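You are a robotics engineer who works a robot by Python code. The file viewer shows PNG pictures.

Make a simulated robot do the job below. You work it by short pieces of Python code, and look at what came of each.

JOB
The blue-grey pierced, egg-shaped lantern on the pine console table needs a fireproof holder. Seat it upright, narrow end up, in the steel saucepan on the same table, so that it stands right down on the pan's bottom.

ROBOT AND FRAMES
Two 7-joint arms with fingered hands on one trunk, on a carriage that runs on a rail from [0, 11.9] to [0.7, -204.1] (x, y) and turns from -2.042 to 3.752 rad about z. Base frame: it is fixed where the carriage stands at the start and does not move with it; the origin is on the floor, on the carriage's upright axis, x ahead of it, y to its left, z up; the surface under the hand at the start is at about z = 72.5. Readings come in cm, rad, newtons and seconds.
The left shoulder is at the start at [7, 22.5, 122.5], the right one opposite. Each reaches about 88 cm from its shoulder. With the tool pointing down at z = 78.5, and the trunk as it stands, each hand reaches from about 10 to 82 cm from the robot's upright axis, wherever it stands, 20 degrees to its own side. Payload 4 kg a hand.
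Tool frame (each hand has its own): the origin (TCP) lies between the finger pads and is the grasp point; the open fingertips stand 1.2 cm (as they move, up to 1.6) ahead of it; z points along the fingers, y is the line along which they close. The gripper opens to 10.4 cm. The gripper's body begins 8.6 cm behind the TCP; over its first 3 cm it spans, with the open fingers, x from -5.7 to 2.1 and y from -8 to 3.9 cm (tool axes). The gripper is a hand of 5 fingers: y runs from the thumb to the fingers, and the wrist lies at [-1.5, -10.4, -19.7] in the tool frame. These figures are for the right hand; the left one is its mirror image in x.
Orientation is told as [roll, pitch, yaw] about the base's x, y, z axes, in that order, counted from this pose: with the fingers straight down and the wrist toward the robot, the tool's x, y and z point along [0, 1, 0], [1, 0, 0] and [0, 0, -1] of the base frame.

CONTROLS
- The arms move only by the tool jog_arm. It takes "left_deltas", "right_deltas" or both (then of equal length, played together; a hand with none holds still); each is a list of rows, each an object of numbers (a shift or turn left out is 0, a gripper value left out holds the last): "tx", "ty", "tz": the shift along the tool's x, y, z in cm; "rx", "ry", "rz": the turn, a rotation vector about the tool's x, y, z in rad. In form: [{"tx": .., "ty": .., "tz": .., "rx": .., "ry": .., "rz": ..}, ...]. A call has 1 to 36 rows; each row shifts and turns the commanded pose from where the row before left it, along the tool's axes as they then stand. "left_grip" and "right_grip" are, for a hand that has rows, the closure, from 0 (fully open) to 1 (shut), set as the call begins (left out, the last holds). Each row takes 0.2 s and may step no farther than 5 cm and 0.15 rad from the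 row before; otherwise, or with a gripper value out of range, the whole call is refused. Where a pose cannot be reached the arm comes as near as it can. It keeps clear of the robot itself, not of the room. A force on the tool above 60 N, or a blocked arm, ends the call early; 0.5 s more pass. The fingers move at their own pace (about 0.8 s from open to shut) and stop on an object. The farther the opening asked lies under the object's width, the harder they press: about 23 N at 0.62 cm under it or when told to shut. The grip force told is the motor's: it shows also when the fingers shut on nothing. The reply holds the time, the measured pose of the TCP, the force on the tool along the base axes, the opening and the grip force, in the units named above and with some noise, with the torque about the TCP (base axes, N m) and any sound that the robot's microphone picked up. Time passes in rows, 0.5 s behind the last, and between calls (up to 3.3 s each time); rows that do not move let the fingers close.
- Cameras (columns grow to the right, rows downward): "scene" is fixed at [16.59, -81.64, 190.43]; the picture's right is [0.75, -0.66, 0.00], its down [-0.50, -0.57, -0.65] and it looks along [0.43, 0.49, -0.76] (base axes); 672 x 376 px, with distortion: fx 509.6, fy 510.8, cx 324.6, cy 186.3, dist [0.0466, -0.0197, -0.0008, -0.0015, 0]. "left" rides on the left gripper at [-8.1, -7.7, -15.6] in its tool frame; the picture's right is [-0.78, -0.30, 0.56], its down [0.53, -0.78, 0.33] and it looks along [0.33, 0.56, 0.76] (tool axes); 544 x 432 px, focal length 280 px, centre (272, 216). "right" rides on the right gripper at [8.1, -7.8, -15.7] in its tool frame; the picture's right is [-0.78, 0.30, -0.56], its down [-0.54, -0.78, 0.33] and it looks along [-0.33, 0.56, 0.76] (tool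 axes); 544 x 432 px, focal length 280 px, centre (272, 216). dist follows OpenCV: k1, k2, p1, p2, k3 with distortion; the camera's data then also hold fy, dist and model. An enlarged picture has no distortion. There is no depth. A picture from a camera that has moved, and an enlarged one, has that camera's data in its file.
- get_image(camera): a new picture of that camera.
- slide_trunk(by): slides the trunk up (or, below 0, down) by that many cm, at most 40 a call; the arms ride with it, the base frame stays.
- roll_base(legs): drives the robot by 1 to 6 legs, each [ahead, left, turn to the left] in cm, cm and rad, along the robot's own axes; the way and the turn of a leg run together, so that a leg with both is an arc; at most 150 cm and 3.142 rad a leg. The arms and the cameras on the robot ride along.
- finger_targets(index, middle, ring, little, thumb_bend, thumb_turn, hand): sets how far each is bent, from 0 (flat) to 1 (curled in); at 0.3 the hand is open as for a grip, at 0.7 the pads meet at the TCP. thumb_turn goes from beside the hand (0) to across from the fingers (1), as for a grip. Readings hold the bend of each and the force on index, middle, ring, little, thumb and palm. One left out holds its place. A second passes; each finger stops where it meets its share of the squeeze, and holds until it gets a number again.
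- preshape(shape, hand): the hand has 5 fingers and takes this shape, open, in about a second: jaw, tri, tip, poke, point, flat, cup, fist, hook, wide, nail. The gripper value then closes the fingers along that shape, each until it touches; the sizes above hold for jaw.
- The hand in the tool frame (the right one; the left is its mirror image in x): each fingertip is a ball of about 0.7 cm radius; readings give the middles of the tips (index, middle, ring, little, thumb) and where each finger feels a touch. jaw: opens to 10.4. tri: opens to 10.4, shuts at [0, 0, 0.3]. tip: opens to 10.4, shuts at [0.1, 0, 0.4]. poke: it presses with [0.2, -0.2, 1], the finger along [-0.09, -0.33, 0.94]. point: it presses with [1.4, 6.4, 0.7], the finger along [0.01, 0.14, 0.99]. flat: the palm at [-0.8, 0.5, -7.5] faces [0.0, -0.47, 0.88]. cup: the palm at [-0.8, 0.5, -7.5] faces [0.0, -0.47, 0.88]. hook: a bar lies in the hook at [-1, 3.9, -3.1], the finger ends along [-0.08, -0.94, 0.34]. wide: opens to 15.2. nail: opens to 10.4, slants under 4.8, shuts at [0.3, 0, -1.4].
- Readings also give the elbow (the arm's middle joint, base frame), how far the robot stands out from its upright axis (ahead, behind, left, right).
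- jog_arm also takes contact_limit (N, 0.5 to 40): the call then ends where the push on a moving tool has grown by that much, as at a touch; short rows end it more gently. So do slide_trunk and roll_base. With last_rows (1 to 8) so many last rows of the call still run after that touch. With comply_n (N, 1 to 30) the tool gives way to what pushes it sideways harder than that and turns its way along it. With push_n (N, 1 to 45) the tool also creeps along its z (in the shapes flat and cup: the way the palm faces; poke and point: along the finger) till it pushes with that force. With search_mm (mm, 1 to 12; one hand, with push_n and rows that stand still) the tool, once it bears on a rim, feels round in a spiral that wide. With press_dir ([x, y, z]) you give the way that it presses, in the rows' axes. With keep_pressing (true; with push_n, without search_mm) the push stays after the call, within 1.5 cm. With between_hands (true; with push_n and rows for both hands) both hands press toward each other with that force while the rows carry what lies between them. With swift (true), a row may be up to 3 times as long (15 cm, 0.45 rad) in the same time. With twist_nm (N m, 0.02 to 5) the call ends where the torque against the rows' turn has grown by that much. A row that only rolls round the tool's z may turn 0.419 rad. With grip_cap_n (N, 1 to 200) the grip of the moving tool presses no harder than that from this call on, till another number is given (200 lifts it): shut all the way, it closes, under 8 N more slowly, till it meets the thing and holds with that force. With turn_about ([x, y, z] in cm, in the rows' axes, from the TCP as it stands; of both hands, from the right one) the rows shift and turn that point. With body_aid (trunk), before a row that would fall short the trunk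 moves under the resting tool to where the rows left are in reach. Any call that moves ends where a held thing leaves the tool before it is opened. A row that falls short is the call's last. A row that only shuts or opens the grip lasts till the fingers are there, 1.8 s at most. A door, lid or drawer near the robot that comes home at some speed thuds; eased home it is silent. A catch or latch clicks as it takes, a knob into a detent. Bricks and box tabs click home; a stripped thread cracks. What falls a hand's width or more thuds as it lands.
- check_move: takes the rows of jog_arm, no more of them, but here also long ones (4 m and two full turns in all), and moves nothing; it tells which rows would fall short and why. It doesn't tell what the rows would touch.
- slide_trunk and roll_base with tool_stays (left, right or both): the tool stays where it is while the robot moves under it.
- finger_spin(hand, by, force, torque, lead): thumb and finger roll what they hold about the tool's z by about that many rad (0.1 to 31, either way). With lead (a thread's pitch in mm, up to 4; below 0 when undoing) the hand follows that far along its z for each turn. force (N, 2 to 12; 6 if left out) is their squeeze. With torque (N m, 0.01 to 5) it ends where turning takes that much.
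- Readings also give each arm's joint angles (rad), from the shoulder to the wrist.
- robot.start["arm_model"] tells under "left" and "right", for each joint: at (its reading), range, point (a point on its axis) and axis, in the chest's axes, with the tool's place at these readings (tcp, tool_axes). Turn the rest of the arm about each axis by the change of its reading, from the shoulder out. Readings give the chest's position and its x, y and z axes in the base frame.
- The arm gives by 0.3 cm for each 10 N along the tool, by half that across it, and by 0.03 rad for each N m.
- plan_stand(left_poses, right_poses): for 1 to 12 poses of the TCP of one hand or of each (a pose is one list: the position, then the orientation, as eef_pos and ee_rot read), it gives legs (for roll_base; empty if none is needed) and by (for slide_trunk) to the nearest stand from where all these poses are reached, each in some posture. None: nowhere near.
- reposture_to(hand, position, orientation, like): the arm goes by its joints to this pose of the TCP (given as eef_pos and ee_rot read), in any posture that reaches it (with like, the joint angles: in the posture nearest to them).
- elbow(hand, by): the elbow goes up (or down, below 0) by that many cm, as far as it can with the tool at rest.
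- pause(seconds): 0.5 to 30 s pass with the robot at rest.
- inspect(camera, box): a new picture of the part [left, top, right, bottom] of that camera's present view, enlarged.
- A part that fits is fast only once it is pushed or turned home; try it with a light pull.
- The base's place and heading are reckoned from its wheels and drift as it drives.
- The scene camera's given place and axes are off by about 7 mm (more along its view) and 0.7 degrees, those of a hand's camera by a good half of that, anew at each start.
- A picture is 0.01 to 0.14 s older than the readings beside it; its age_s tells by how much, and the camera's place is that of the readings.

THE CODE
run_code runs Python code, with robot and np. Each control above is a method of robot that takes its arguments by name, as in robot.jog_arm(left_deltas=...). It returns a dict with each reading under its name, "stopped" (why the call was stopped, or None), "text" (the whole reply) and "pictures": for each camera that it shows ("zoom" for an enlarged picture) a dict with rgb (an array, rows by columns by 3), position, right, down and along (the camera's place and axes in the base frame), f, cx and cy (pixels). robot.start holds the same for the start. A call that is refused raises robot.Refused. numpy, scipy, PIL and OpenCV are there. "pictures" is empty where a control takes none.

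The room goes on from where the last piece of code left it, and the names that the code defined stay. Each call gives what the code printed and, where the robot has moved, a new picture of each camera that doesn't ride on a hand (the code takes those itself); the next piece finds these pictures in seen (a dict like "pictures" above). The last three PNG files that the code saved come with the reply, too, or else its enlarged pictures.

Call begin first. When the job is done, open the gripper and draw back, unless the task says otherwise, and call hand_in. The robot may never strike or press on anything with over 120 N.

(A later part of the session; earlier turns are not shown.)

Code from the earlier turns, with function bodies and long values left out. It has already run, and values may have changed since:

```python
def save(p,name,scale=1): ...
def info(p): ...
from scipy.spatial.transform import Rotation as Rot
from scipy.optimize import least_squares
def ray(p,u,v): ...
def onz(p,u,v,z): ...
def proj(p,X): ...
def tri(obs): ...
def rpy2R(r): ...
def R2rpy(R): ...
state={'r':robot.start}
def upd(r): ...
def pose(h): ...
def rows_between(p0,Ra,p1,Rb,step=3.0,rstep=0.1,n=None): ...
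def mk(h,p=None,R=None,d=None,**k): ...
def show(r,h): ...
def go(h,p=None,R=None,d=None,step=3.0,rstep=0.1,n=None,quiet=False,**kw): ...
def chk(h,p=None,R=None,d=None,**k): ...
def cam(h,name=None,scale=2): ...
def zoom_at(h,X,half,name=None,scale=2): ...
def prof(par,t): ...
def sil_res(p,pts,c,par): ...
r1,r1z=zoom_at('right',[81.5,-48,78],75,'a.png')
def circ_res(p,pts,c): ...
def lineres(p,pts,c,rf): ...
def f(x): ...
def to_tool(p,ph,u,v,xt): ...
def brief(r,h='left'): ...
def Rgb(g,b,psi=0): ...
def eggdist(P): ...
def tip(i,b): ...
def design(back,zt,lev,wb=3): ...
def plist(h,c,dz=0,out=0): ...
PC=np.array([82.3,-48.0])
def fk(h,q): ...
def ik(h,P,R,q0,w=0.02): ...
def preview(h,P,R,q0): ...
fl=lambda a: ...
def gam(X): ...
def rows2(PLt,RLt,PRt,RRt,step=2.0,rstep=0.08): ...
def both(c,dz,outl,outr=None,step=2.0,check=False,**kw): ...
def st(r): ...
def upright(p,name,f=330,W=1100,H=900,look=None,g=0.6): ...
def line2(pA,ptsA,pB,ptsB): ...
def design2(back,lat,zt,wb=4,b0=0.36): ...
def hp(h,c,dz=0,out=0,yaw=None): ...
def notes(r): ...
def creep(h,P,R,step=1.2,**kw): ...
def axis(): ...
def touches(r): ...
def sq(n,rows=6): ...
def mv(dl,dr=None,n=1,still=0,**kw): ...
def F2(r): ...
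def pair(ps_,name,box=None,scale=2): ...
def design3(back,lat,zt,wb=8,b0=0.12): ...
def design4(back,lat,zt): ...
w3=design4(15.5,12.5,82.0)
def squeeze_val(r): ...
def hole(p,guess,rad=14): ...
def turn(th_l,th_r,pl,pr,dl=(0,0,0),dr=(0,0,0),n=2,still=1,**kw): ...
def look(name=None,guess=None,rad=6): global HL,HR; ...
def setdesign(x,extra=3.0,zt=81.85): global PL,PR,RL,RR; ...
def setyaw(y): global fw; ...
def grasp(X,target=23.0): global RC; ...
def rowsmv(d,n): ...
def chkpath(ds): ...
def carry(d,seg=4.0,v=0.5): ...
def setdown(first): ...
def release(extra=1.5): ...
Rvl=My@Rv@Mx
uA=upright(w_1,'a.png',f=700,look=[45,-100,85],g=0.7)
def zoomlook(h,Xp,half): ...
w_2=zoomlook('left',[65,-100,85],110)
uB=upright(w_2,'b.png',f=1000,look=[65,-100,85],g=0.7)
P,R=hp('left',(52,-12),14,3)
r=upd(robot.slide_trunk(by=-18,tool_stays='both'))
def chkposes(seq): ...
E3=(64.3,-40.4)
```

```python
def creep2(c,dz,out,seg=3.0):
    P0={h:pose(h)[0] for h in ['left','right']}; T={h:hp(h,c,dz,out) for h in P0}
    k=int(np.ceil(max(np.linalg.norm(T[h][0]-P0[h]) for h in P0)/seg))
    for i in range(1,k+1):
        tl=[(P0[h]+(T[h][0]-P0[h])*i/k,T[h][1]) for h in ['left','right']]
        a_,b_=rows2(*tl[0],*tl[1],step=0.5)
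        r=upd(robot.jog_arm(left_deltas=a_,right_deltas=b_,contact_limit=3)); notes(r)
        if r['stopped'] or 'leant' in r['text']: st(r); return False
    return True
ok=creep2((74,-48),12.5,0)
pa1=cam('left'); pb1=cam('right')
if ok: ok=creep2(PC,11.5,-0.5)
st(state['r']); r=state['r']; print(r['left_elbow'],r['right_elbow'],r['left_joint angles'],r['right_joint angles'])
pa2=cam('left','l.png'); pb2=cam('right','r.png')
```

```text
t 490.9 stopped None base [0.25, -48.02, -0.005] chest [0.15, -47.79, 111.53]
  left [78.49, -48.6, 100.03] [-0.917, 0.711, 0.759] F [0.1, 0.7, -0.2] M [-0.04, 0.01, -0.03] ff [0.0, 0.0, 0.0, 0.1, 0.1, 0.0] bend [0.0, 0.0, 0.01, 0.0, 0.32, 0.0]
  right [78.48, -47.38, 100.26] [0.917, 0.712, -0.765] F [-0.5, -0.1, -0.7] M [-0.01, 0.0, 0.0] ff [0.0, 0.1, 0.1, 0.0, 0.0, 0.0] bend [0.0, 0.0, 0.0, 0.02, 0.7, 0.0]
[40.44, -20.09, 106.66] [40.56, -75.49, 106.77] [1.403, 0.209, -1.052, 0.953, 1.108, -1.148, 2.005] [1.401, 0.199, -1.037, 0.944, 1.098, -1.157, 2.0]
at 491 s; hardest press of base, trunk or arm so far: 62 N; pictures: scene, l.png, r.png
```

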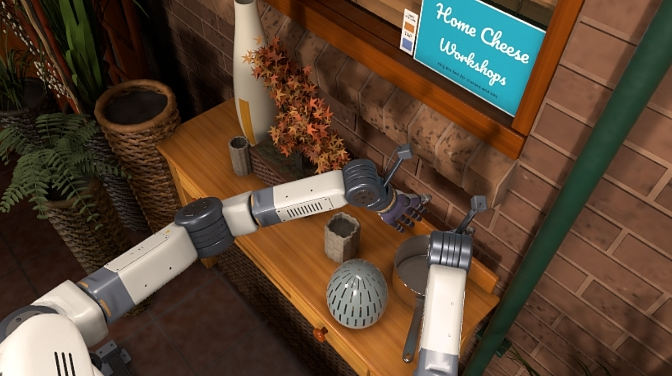

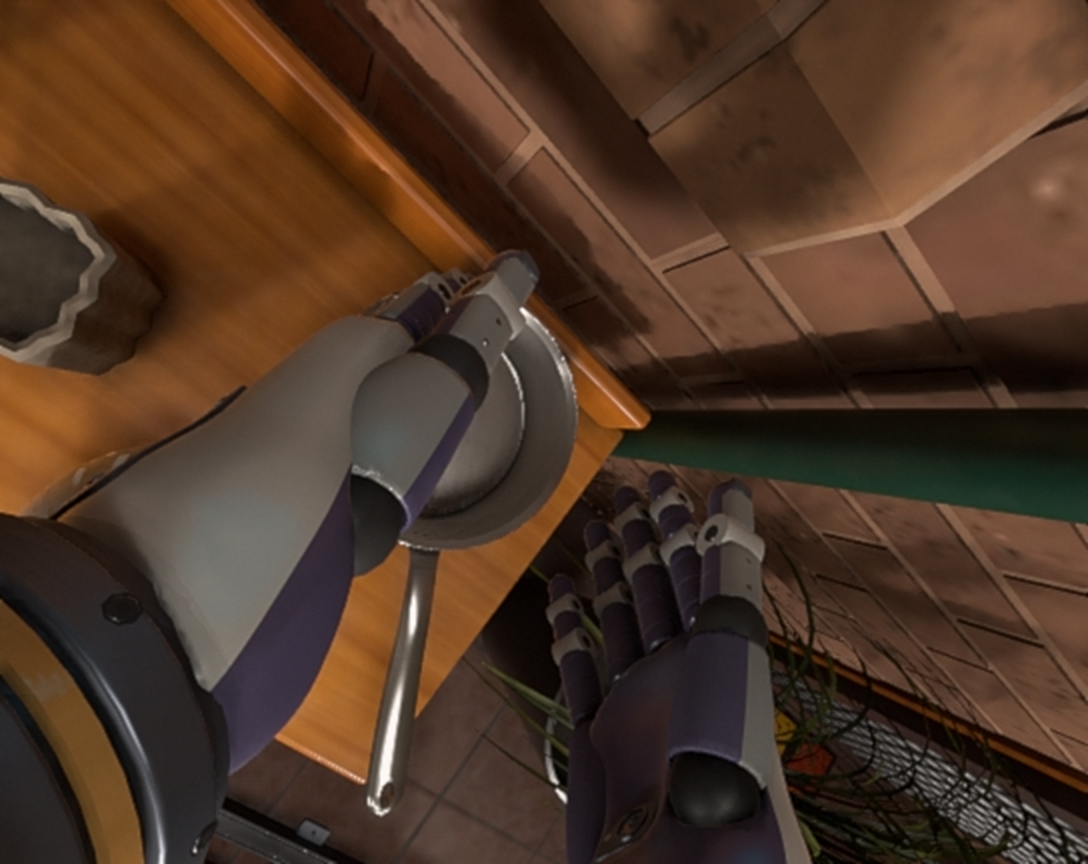

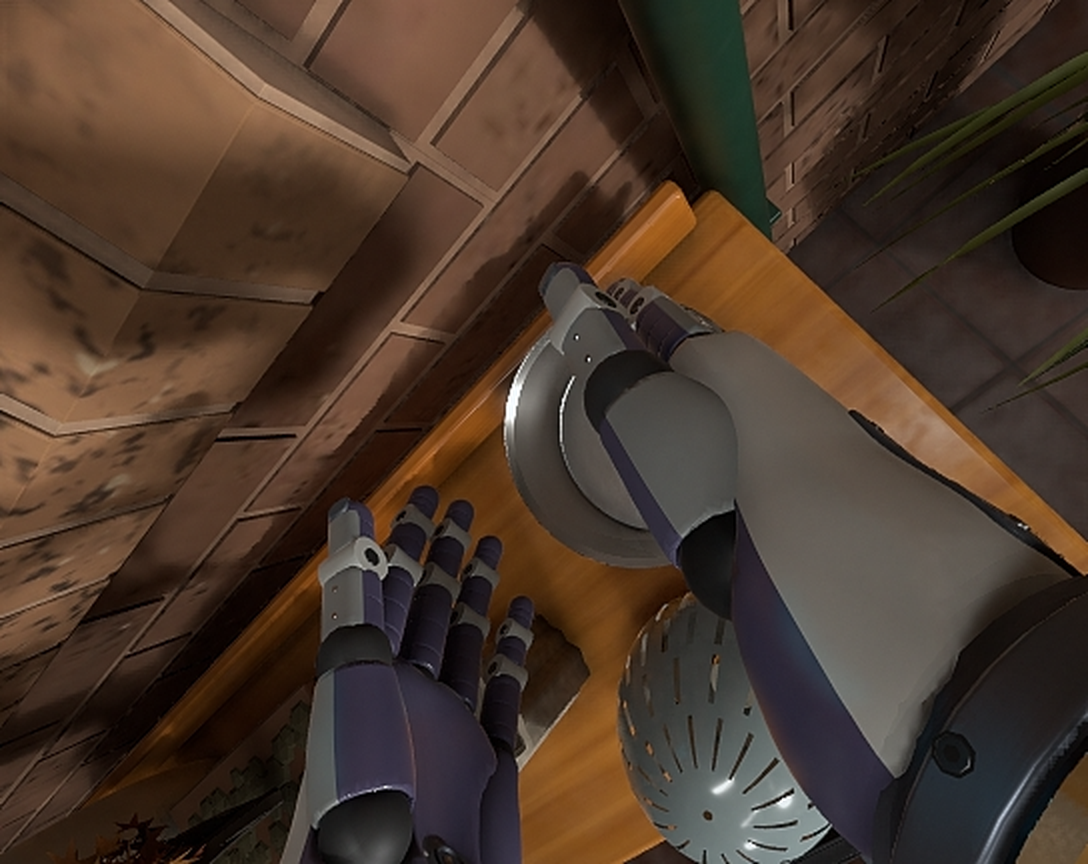

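```python
rl=np.array([(528,310),(555,340),(572,375),(579,415),(573,460),(555,497),(525,527),(490,543),(450,549),(410,545)])/2
rr_=np.array([(545,337),(520,365),(507,395),(504,430),(510,470),(528,507),(557,540),(595,560),(635,568),(668,564)])/2
for nm,obs in [('L',[(pa2,rl)]),('R',[(pb2,rr_)])]:
    s=least_squares(lambda c:np.concatenate([circ_res(p,q,[c[0],c[1],81.5,8.92]) for p,q in obs]),[82,-48]); print(nm,s.x,np.std(s.fun))
s=least_squares(lambda c:np.array(circ_res(pa2,rl,c)+circ_res(pb2,rr_,c)),[82,-48,81.5,8.9]); print('both',s.x,np.std(s.fun))
ok=creep2(PC,2.0,-0.5)
st(state['r']); r=state['r']; print(r['left_elbow'],r['right_elbow'],r['left_joint angles'],r['right_joint angles']); touches(r)
pa3=cam('left','l.png'); pb3=cam('right','r.png')
```

```text
L [ 82.58 -47.3 ] 0.13231113121291319
R [ 82.25 -47.56] 0.08654712226557083
both [ 82.37 -47.43  82.1    8.57] 0.14430454822843275
t 496.9 stopped None base [0.25, -48.02, -0.005] chest [0.2, -47.84, 111.6]
  left [78.37, -48.66, 90.59] [-0.906, 0.709, 0.776] F [0.6, 0.1, 0.5] M [0.01, -0.02, -0.01] ff [0.0, 0.0, 0.0, 0.0, 0.0, 0.1] bend [0.0, 0.0, 0.01, 0.0, 0.32, 0.0]
  right [78.5, -47.32, 90.63] [0.914, 0.712, -0.765] F [-1.0, -0.3, -0.3] M [0.0, 0.01, 0.01] ff [0.1, 0.0, 0.1, 0.0, 0.1, 0.0] bend [0.0, 0.0, 0.0, 0.02, 0.7, 0.0]
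[39.56, -20.24, 102.27] [39.56, -75.42, 102.06] [1.265, 0.215, -1.098, 0.948, 1.052, -1.007, 2.009] [1.258, 0.206, -1.08, 0.937, 1.049, -1.005, 1.988]
   left tips [[83.85, -41.63, 86.07], [82.74, -41.39, 83.87], [80.51, -41.23, 83.47], [77.21, -41.15, 84.13]] touch None
   right tips [[84.06, -54.42, 86.15], [82.97, -54.57, 83.81], [80.66, -54.73, 83.44], [77.33, -54.49, 84.07]] touch None
at 497 s; hardest press of base, trunk or arm so far: 62 N; pictures: scene, l.png, r.png
```

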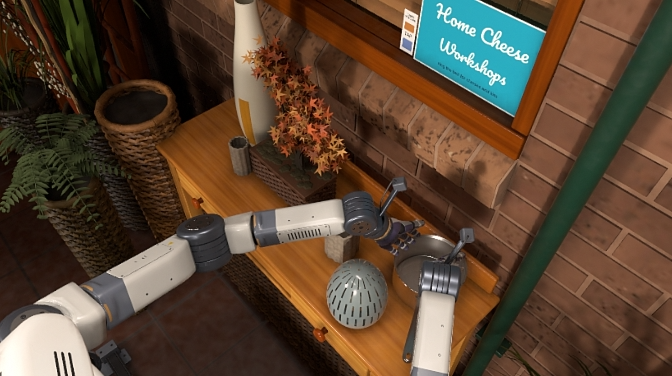

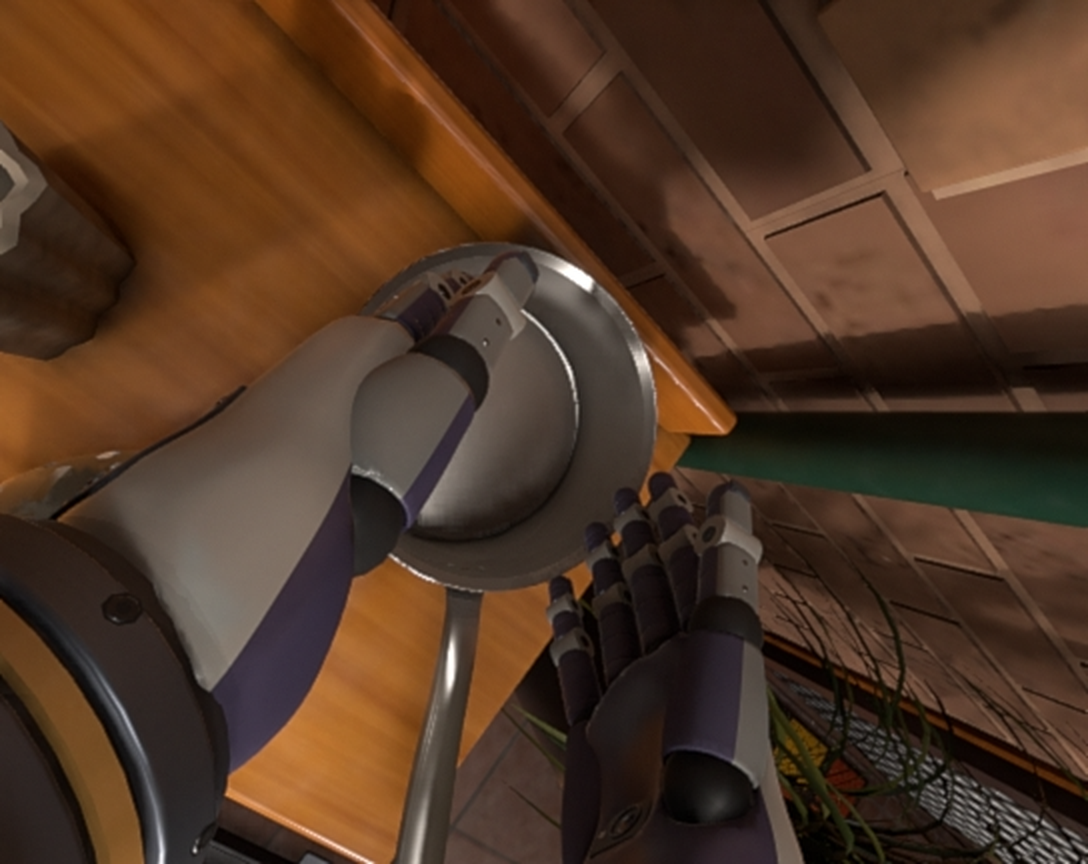

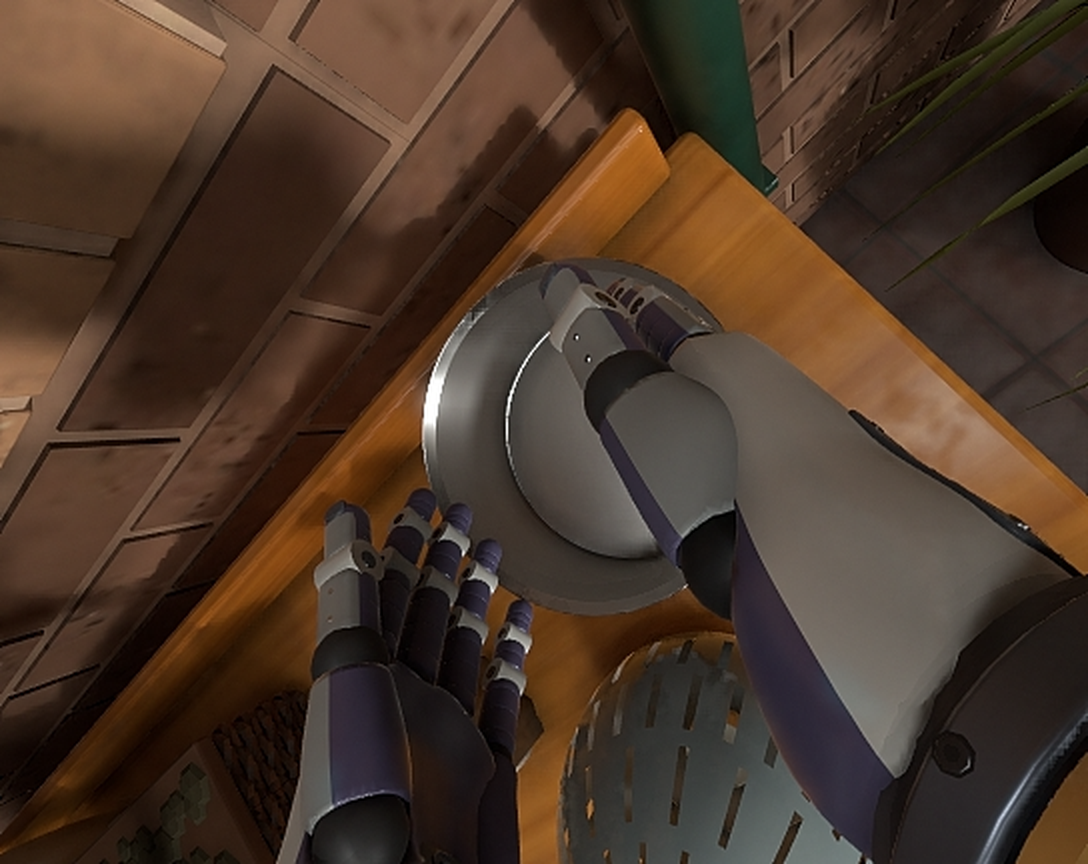

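```python
rl=np.array([(362,308),(400,272),(450,247),(500,242),(560,257),(610,295),(642,345),(656,400),(652,460),(560,575),(520,588),(470,591),(425,580),(392,558)])/2
rr_=np.array([(720,327),(680,287),(630,264),(590,258),(520,272),(470,305),(438,355),(423,410),(426,460),(440,505),(540,604),(590,615),(640,608),(685,587)])/2
for nm,obs in [('L',[(pa3,rl)]),('R',[(pb3,rr_)])]:
    s=least_squares(lambda c:np.concatenate([circ_res(p,q,[c[0],c[1],81.5,c[2]]) for p,q in obs]),[82,-48,8.9]); print(nm,s.x,np.std(s.fun))
s=least_squares(lambda c:np.array(circ_res(pa3,rl,c)+circ_res(pb3,rr_,c)),[82,-48,81.5,8.9]); print('both',s.x,np.std(s.fun))
r=state['r']
for h,p,px in [('left',pb3,[(421,503),(458,515),(489,551),(520,612)]),('right',pa3,[(662,485),(627,500),(596,534),(561,588)])]:
    P,R=pose(h)
    for t,(u,v) in zip(r[h+'_fingertips'],px):
        T=P+R@np.array(t); print(h,T,onz(p,u/2,v/2,T[2])-T)
ok=creep2(PC,12.5,0.5,seg=6)
```

```text
L [ 82.52 -47.48   8.59] 0.039258839640227305
R [ 82.31 -47.38   8.94] 0.09160144834043979
both [ 82.38 -47.41  81.71   8.69] 0.18901355240928278
left [ 83.85 -41.63  86.07] [-0.04  0.57  0.  ]
left [ 82.74 -41.39  83.87] [-0.03  0.43  0.  ]
left [ 80.51 -41.23  83.47] [-0.16  0.27  0.  ]
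left [ 77.21 -41.15  84.13] [-0.15  0.35  0.  ]
right [ 84.06 -54.42  86.15] [-0.04  0.68  0.  ]
right [ 82.97 -54.57  83.81] [0.02 0.48 0.  ]
right [ 80.66 -54.73  83.44] [0.08 0.7  0.  ]
right [ 77.33 -54.49  84.07] [0.28 0.63 0.  ]
at 502 s; hardest press of base, trunk or arm so far: 62 N; pictures: scene
```

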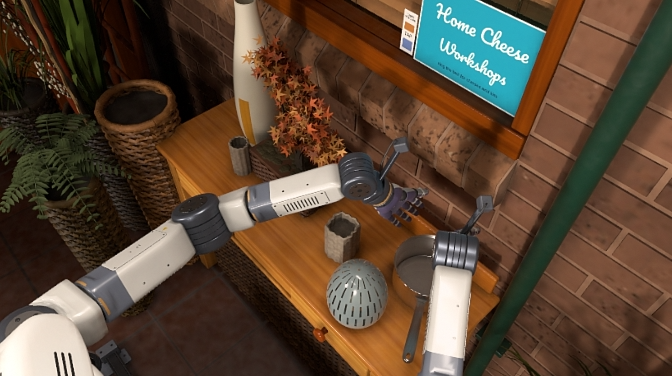

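```python
ok=creep2((64.3,-40.45),11,1.3,seg=7)
a,b,X=look('l.png',guess=[64.25,-40.06,89.85],rad=8)
```

```text
hole px [266.54 223.2 ] [278.39 227.57] top [ 64.5  -40.34  89.6 ] rel [ 3.99  0.08 -9.95]
at 512 s; hardest press of base, trunk or arm so far: 62 N; pictures: scene, l.png
```

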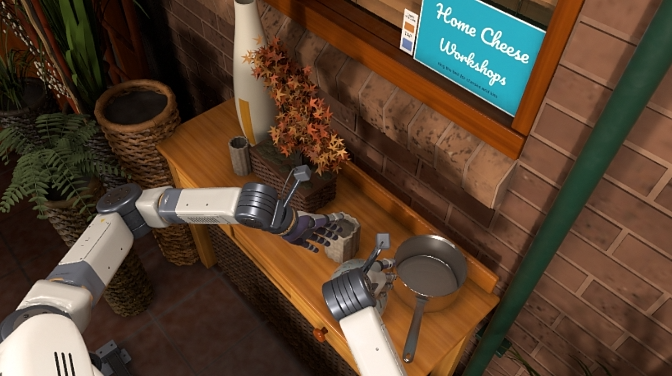

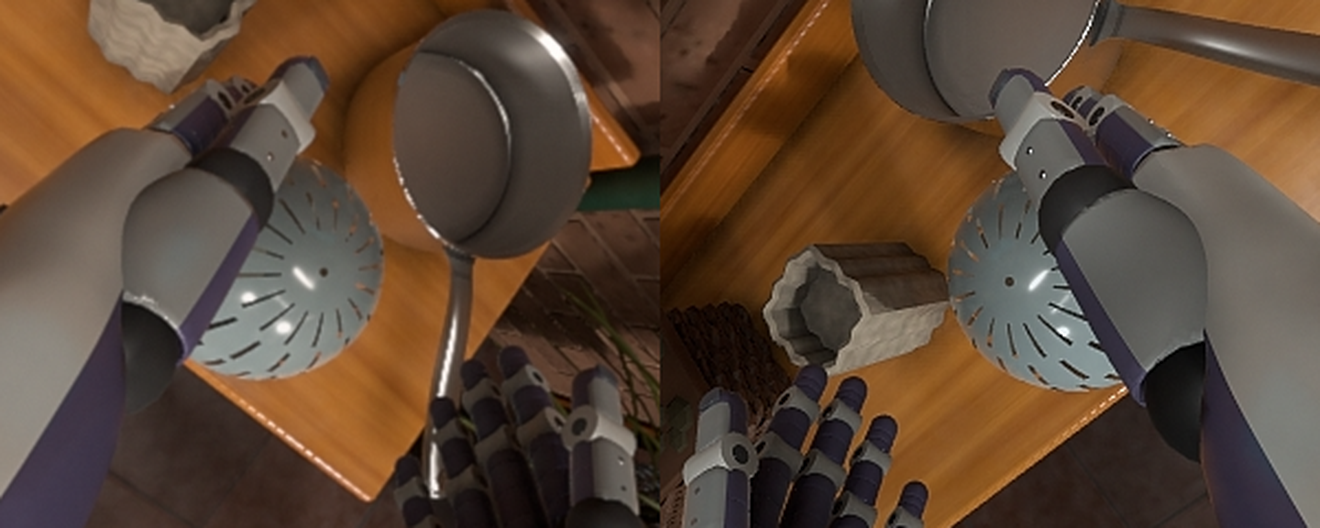

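```python
setdesign(w3,extra=3.0,zt=82.25)
ok=creep2((X[0],X[1]-0.4),0,1.2,seg=4)
a,b,X=look(guess=X+[0,0,0.2],rad=8)
if ok:
    r=grasp(X,target=23); touches(r)
    a,b,X=look(guess=X,rad=8)
    r=mv([0,0,2.2],n=12,still=2); F2(r)
    a,b,X=look(guess=X+[0,0,1.9])
    r=upd(robot.pause(seconds=4)); F2(r); a,b,X=look('l.png'); touches(r)
    chkpath([[0,0,9],[82.4-X[0],-47.45-X[1],0],[0,0,-11]])
```

```text
wrist [-15.85 -11.3  103.91] ring [-1.67 -7.32 81.71]
   hole px [319.33 230.28] [219.75 242.61] top [ 64.35 -40.16  89.85] rel [3.68 0.53 0.87]
   sumF [-0.87 -1.67  0.02] squeeze 12.4 z [60.7, -41.31, 88.82] [60.69, -39.75, 88.79] [0.4, 6.6, 5.3, 0.0] [0.0, 7.9, 6.0, 0.0] None
   sumF [-0.16 -0.23 -1.9 ] squeeze 23.1 z [60.96, -41.34, 88.62] [60.87, -39.6, 88.7] [0.1, 13.6, 8.7, 0.0] [0.0, 13.7, 10.1, 0.0] None
   left tips [[66.28, -33.89, 84.56], [65.15, -33.37, 82.29], [62.78, -33.33, 81.78], [59.57, -33.57, 82.52]] touch [None, [1.16, 10.52, -1.7], [3.33, 9.57, -2.1], None, None]
   right tips [[66.16, -47.17, 84.67], [64.98, -47.57, 82.45], [62.67, -47.66, 81.99], [59.43, -47.04, 82.68]] touch [None, [-1.08, 10.51, -1.73], [-3.34, 9.75, -2.13], None, None]
   hole px [303.24 216.89] [236.88 224.9 ] top [ 64.47 -40.02  89.73] rel [3.56 0.45 1.07]
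   sumF [ 0.13  0.14 -5.18] squeeze 25.8 z [60.92, -41.14, 90.7] [61.08, -39.74, 90.76] [0.0, 16.3, 8.8, 0.0] [0.0, 15.5, 9.7, 0.1] None
   hole px [304.24 217.34] [235.21 227.03] top [ 64.6  -39.96  91.87] rel [3.6  0.48 1.14]
   sumF [-0.05 -0.26 -5.35] squeeze 25.4 z [60.92, -41.17, 90.72] [61.07, -39.71, 90.76] [0.0, 17.1, 7.8, 0.1] [0.0, 15.8, 9.0, 0.1] None
   hole px [303.74 217.62] [235.74 226.76] top [ 64.56 -39.98  91.88] rel [3.56 0.46 1.14]
   left tips [[66.17, -33.67, 86.66], [64.94, -33.25, 84.44], [62.65, -33.29, 83.85], [59.45, -33.41, 84.63]] touch [None, [1.18, 10.38, -1.66], [3.19, 9.59, -1.92], None, None]
   right tips [[66.31, -47.31, 86.73], [65.16, -47.64, 84.58], [62.79, -47.6, 84.06], [59.58, -47.14, 84.74]] touch [None, [-1.0, 10.38, -1.65], [-3.23, 9.61, -1.99], None, None]
every row is in reach
left fingertips at the last pose, as now bent (base frame): [[84.0, -43.4, 84.6], [82.8, -43.0, 82.4], [80.5, -42.9, 81.7], [77.2, -42.9, 82.4], [83.6, -43.7, 89.9]]
right fingertips at the last pose, as now bent (base frame): [[84.0, -52.7, 84.8], [82.8, -53.0, 82.6], [80.4, -53.0, 82.1], [77.2, -52.7, 82.8], [83.5, -52.2, 90.3]]
at 533 s; hardest press of base, trunk or arm so far: 62 N; pictures: scene, l.png
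```

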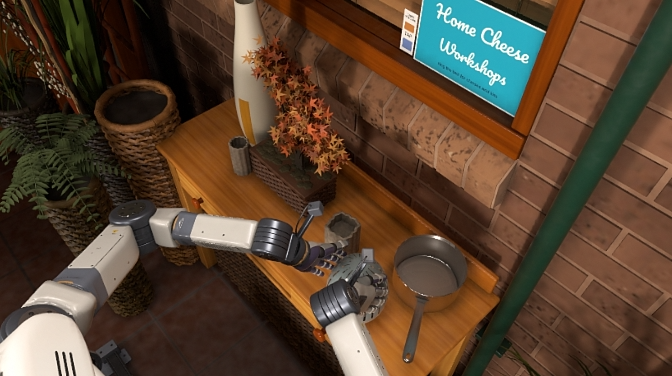

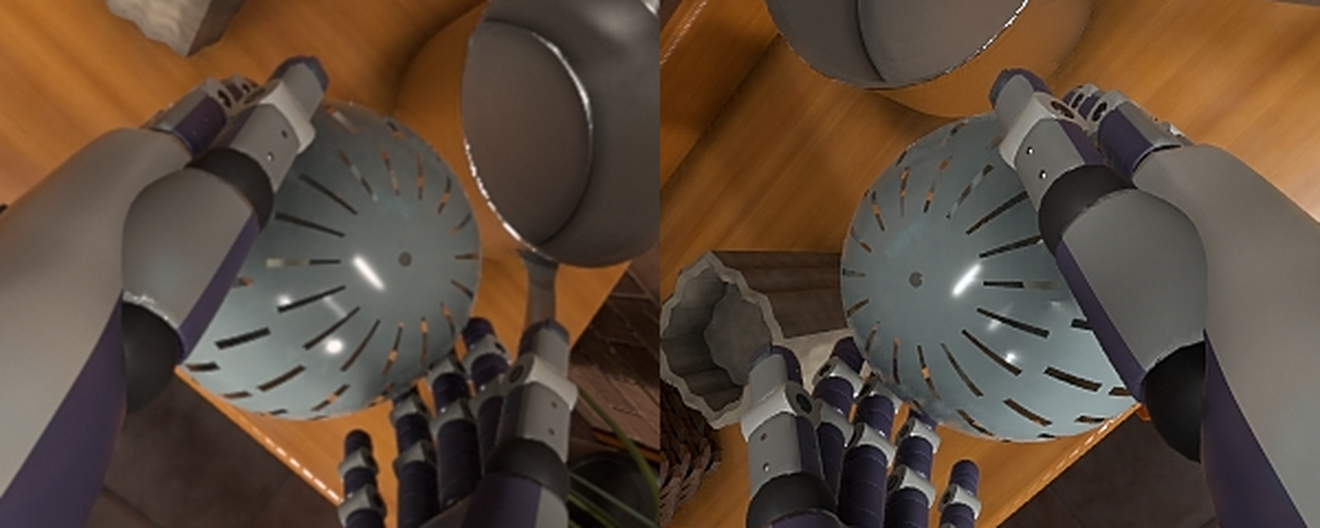

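```python
ok=carry([0,0,8.8],seg=4.5)
a,b,X=look()
if ok and X[2]>100.3:
    ok=carry([82.4-X[0],-47.45-X[1],0],seg=5,v=0.55)
    a,b,X=look()
    save(a,'l.png',2); save(b,'r.png',2); st(state['r']); touches(state['r'])
    z=robot.inspect(camera='scene',box=[350,170,520,340])['pictures']['zoom']; save(z,'z.png',2)
```

```text
sumF [-0.03  0.24 -5.02] squeeze 25.1 z [60.94, -41.14, 95.18] [61.0, -39.65, 95.21] [0.1, 17.1, 7.5, 0.0] [0.0, 16.0, 8.7, 0.0] None
   sumF [-0.11 -0.31 -5.58] squeeze 25.5 z [60.8, -41.39, 99.36] [60.86, -39.64, 99.62] [0.0, 15.9, 8.7, 0.0] [0.0, 15.7, 8.9, 0.0] None
   hole px [302.  218.2] [236.57 227.17] top [ 64.28 -40.11 100.63] rel [3.45 0.41 1.14]
   sumF [-0.14 -0.38 -6.08] squeeze 24.5 z [65.39, -43.04, 99.44] [65.39, -41.34, 99.6] [0.1, 16.0, 7.9, 0.0] [0.0, 16.6, 7.7, 0.0] None
   sumF [ 0.34 -0.09 -4.88] squeeze 24.3 z [70.07, -44.95, 99.44] [69.77, -43.36, 99.63] [0.0, 16.0, 7.5, 0.0] [0.0, 16.8, 6.9, 0.1] None
   sumF [ 0.09 -0.02 -4.91] squeeze 23.5 z [74.69, -46.69, 99.49] [74.32, -45.43, 99.63] [0.1, 14.9, 7.7, 0.0] [0.1, 15.5, 7.7, 0.0] None
   sumF [ 0.32 -0.16 -5.89] squeeze 22.7 z [79.16, -48.54, 99.3] [78.83, -47.23, 99.55] [0.0, 14.7, 7.7, 0.1] [0.0, 17.7, 4.4, 0.0] None
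   hole px [299.84 220.85] [235.06 226.21] top [ 82.41 -47.4  100.44] rel [3.41 0.48 1.02]
t 548.1 stopped None base [0.25, -48.02, -0.005] chest [0.41, -47.88, 111.71]
  left [79.16, -48.54, 99.3] [-0.861, 0.683, 0.833] F [0.35, 22.59, -3.86] M [1.27, 0.11, 0.69] ff [0.0, 14.7, 7.7, 0.1, 0.0, 0.0] bend [0.0, 0.0, 0.0, 0.0, 0.32, 0.0]
  right [78.83, -47.23, 99.55] [0.867, 0.675, -0.838] F [-0.03, -22.75, -2.03] M [-1.32, 0.08, -0.81] ff [0.0, 17.7, 4.4, 0.0, 0.1, 0.1] bend [0.0, 0.0, 0.01, 0.02, 0.7, 0.0]
   left tips [[84.46, -41.1, 95.19], [83.27, -40.83, 93.06], [80.99, -40.7, 92.4], [77.74, -40.8, 93.17]] touch [None, [1.13, 10.41, -1.57], [3.19, 9.56, -1.99], None, None]
   right tips [[84.08, -54.79, 95.45], [82.93, -55.18, 93.27], [80.47, -55.02, 92.81], [77.34, -54.58, 93.46]] touch [None, [-1.18, 10.5, -1.66], [-3.13, 9.62, -1.98], None, None]
at 548 s; hardest press of base, trunk or arm so far: 62 N; pictures: scene, l.png, r.png, z.png
```

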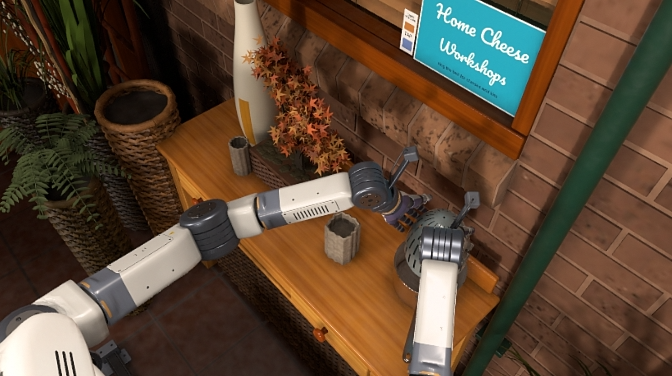

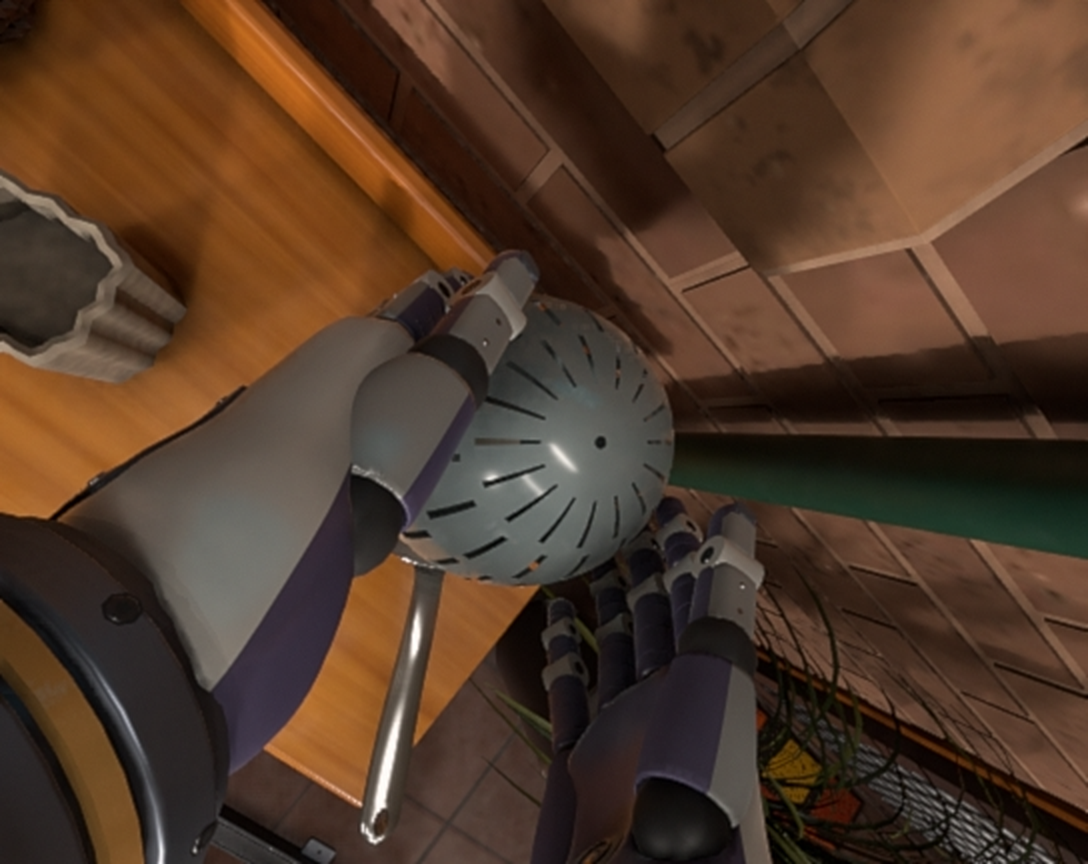

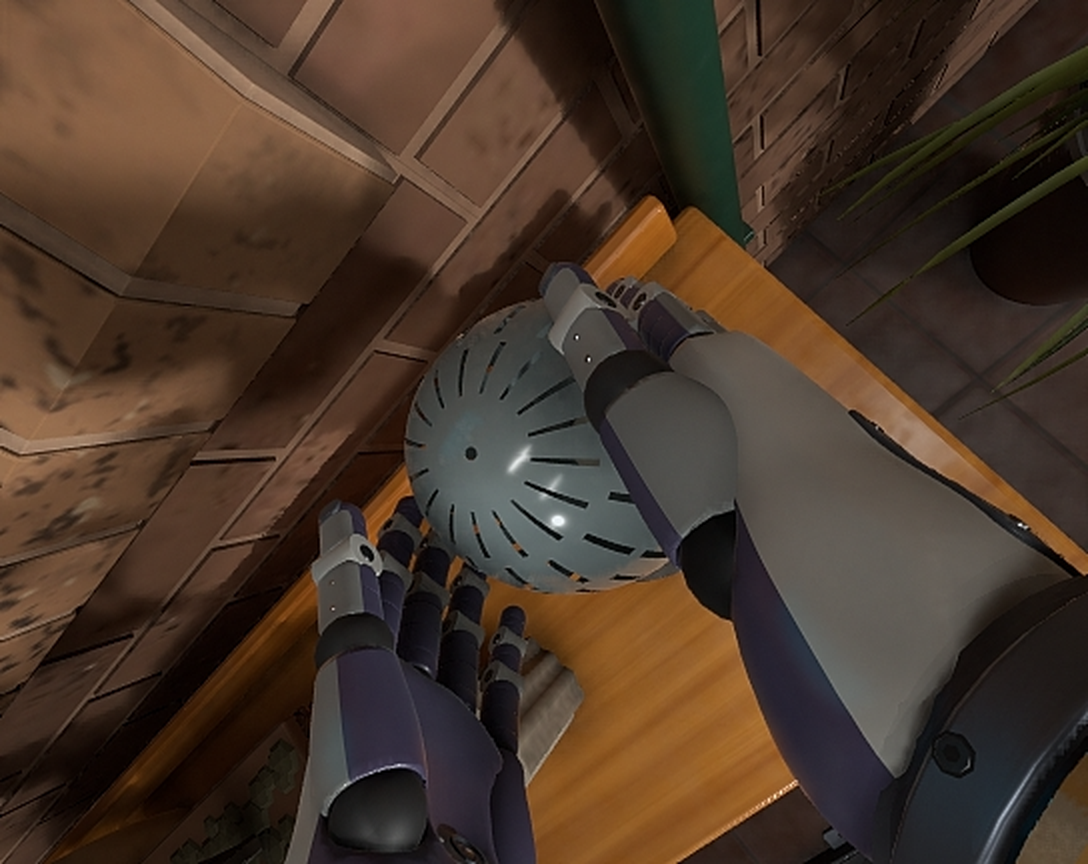

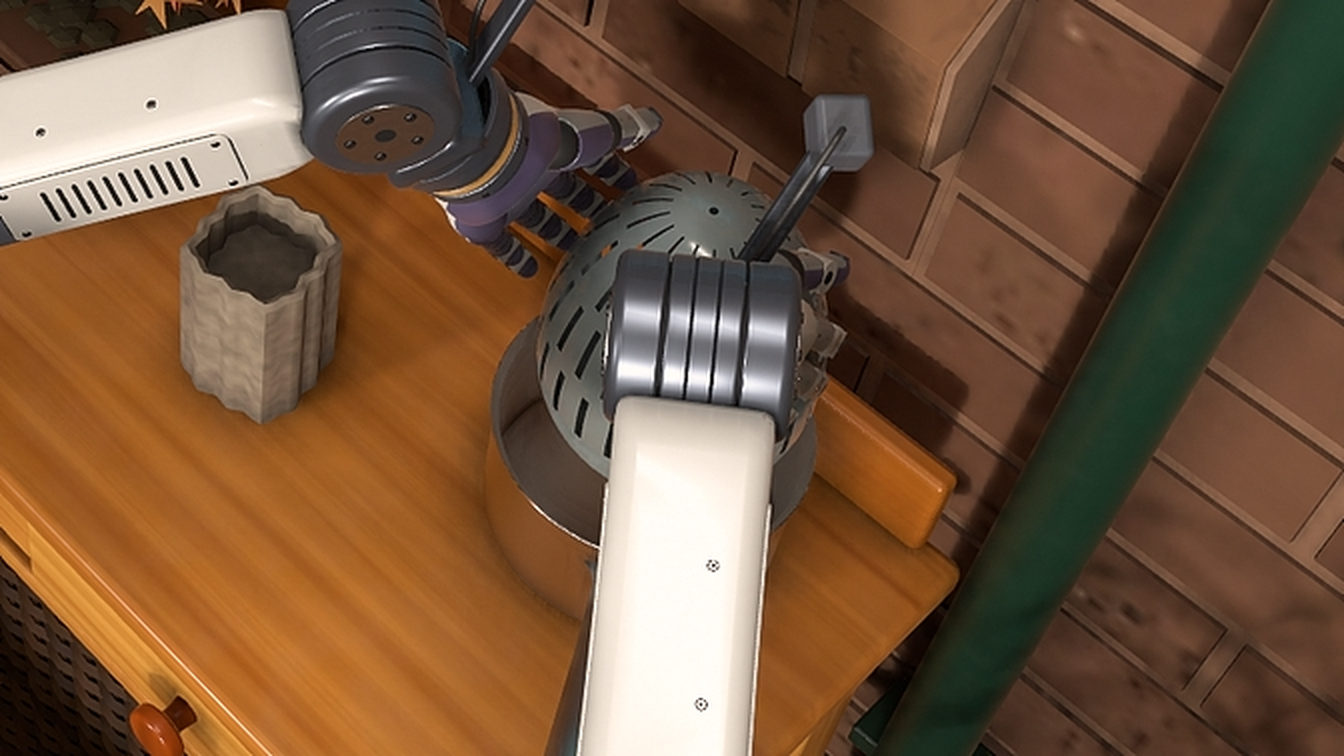

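```python
r=mv(-axis()*0.15+[-0.1,0,0.1],axis()*0.15+[0.1,0,0],n=2,still=2); F2(r)
ok=carry([0,0,-4.5],seg=1.5,v=0.3)
a,b,X=look()
if ok:
    ok=carry([np.clip(82.45-X[0],-.3,.3),np.clip(-47.45-X[1],-.3,.3),-4.8],seg=1.2,v=0.3)
a,b,X=look(); save(a,'l.png',2); save(b,'r.png',2); touches(state['r'])
```

```text
sumF [ 0.1   0.17 -5.45] squeeze 23.4 z [79.24, -48.7, 99.32] [78.81, -47.15, 99.6] [0.0, 14.4, 8.2, 0.0] [0.1, 17.5, 5.4, 0.1] None
   sumF [-0.32  0.05 -5.55] squeeze 23.4 z [79.3, -48.52, 97.96] [78.94, -47.16, 98.02] [0.1, 14.8, 7.6, 0.1] [0.0, 17.3, 5.4, 0.0] None
   sumF [-0.07 -0.37 -5.62] squeeze 23.0 z [79.19, -48.61, 96.3] [79.0, -47.13, 96.66] [0.1, 14.3, 8.4, 0.0] [0.0, 17.4, 5.4, 0.0] None
   sumF [-0.01 -0.18 -5.45] squeeze 23.3 z [79.22, -48.61, 94.64] [79.07, -46.98, 94.96] [0.0, 15.2, 7.1, 0.1] [0.1, 16.8, 5.6, 0.0] None
   hole px [298.27 221.22] [239.05 229.97] top [ 82.37 -47.32  95.59] rel [3.22 0.48 0.79]
   sumF [-0.53  0.   -5.47] squeeze 22.9 z [79.18, -48.46, 93.84] [78.98, -47.13, 94.13] [0.0, 15.1, 7.0, 0.0] [0.0, 15.5, 6.6, 0.0] None
   sumF [-0.27  0.03 -5.55] squeeze 23.2 z [79.2, -48.52, 92.89] [79.01, -47.07, 93.13] [0.0, 16.4, 6.4, 0.0] [0.0, 16.7, 6.2, 0.0] None
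   sumF [-0.24 -0.43 -5.92] squeeze 23.3 z [79.16, -48.8, 91.93] [78.95, -47.11, 92.02] [0.0, 16.1, 6.2, 0.1] [0.1, 17.2, 5.7, 0.1] None
   sumF [-0.11 -0.56 -5.78] squeeze 23.2 z [79.19, -48.8, 91.01] [79.12, -47.07, 91.19] [0.0, 17.1, 5.4, 0.0] [0.1, 17.0, 5.9, 0.1] None
   sumF [ 0.36 -0.18 -5.6 ] squeeze 23.4 z [79.22, -48.78, 90.14] [79.01, -47.16, 90.0] [0.0, 16.8, 5.5, 0.1] [0.0, 17.3, 5.2, 0.0] None
   hole px [295.81 226.22] [243.67 231.81] top [ 82.05 -47.64  90.94] rel [2.93 0.33 0.87]
   left tips [[84.5, -41.3, 86.07], [83.32, -40.98, 83.83], [80.97, -41.06, 83.26], [77.77, -41.02, 84.04]] touch [None, [1.18, 10.36, -1.64], [3.16, 9.56, -1.94], None, None]
   right tips [[84.24, -54.75, 85.93], [83.12, -55.12, 83.72], [80.72, -55.07, 83.19], [77.51, -54.45, 83.88]] touch [None, [-1.11, 10.49, -1.72], [-3.24, 9.6, -2.0], None, None]
at 563 s; hardest press of base, trunk or arm so far: 62 N; pictures: scene, l.png, r.png
```

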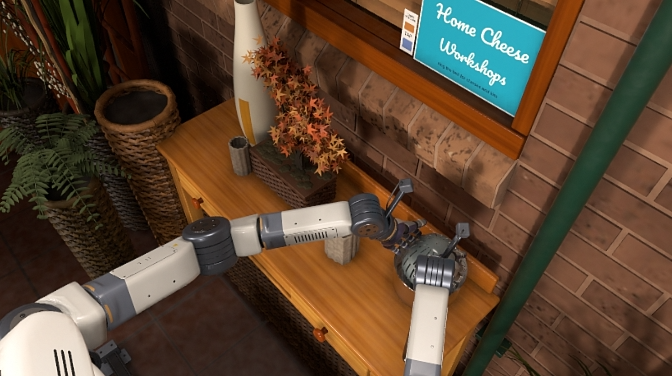

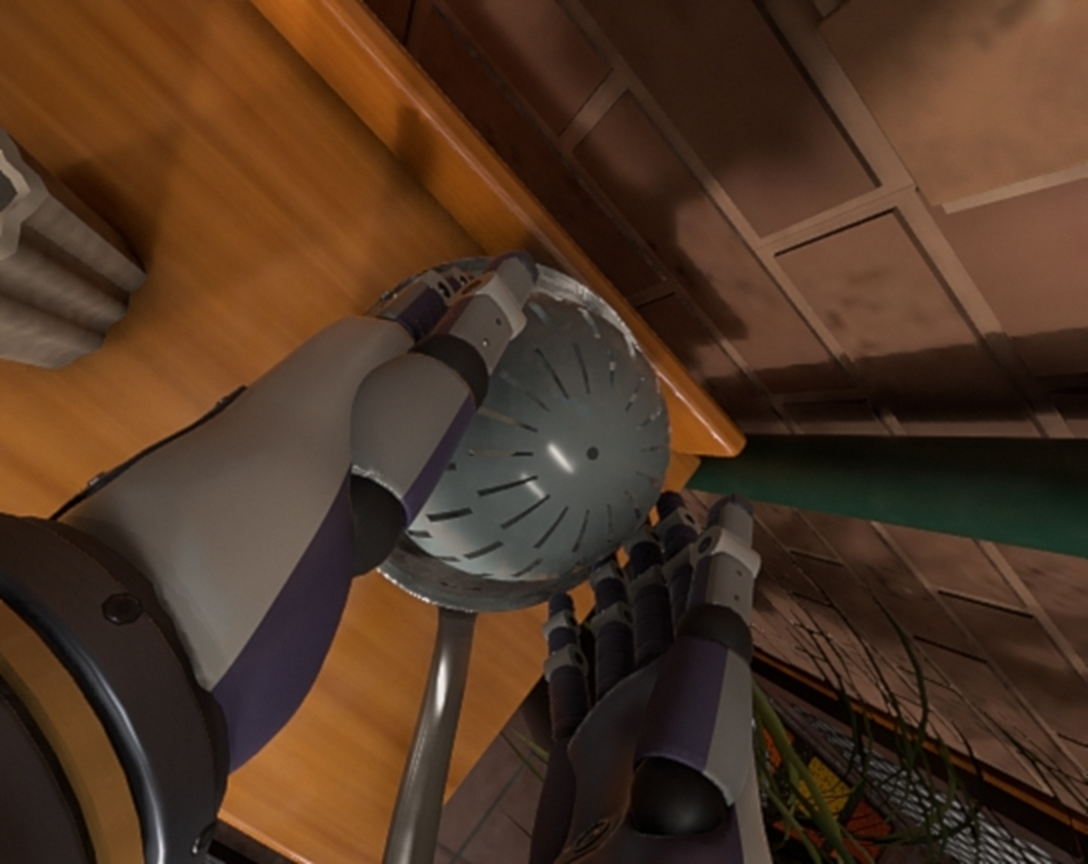

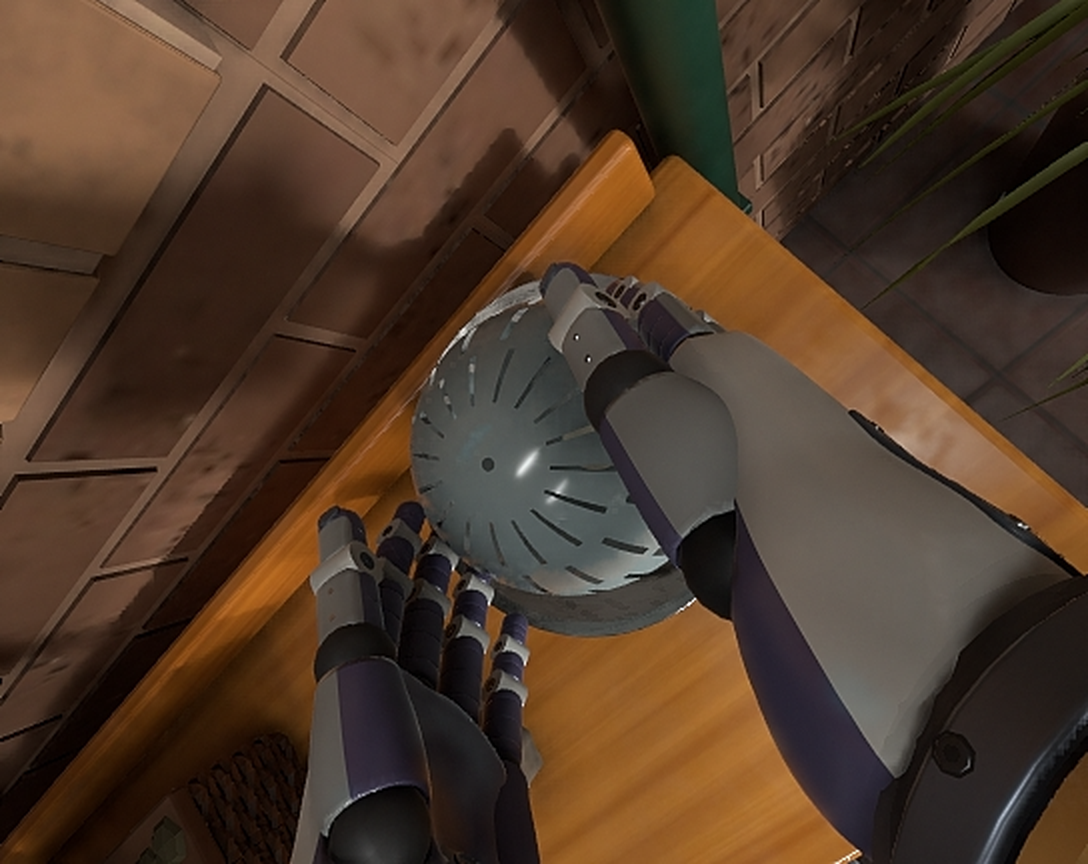

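```python
for i in range(14):
    r=mv([0,0,-0.15],n=1,still=2); F2(r)
    if squeeze_val(r)[1][2]>-0.8 or r['stopped']: break
r=upd(robot.pause(seconds=1)); F2(r); touches(r)
a,b,X=look('l.png')
```

```text
sumF [-0.17 -0.12 -5.29] squeeze 23.3 z [79.15, -48.97, 89.92] [79.07, -47.13, 89.97] [0.0, 16.3, 5.5, 0.0] [0.0, 16.9, 5.2, 0.1] None
   sumF [ 0.86 -0.54 -4.53] squeeze 23.0 z [79.23, -48.77, 89.8] [79.16, -47.29, 89.9] [0.1, 16.0, 6.4, 0.1] [0.0, 16.5, 5.9, 0.1] None
   sumF [ 0.13  0.49 -3.04] squeeze 23.3 z [79.3, -48.9, 89.82] [79.11, -47.21, 89.83] [0.0, 17.1, 5.8, 0.1] [0.1, 17.6, 5.3, 0.1] None
   sumF [ 0.96 -0.54 -1.51] squeeze 23.7 z [79.34, -48.81, 89.51] [79.12, -47.2, 89.81] [0.0, 16.8, 6.2, 0.1] [0.0, 17.6, 5.4, 0.0] None
   sumF [1.33 0.19 0.57] squeeze 23.1 z [79.29, -48.8, 89.47] [79.07, -47.26, 89.7] [0.0, 14.4, 9.8, 0.0] [0.1, 17.6, 5.7, 0.0] None
   sumF [1.67 0.43 0.44] squeeze 23.0 z [79.17, -48.94, 89.51] [79.27, -47.25, 89.52] [0.0, 17.5, 2.9, 0.0] [0.0, 16.3, 5.3, 0.0] None
   left tips [[84.48, -41.48, 85.45], [83.2, -40.87, 83.14], [80.89, -40.72, 82.74], [77.77, -41.18, 83.4]] touch [None, [1.21, 10.63, -1.8], [3.35, 9.77, -2.19], None, None]
   right tips [[84.54, -54.82, 85.47], [83.27, -55.06, 83.25], [81.06, -55.12, 82.79], [77.67, -54.64, 83.39]] touch [None, [-1.2, 10.39, -1.6], [-3.28, 9.54, -2.02], None, None]
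   hole px [297.14 218.4 ] [238.77 226.94] top [ 82.48 -47.63  90.33] rel [3.26 0.46 0.81]
at 569 s; hardest press of base, trunk or arm so far: 62 N; pictures: scene, l.png
```

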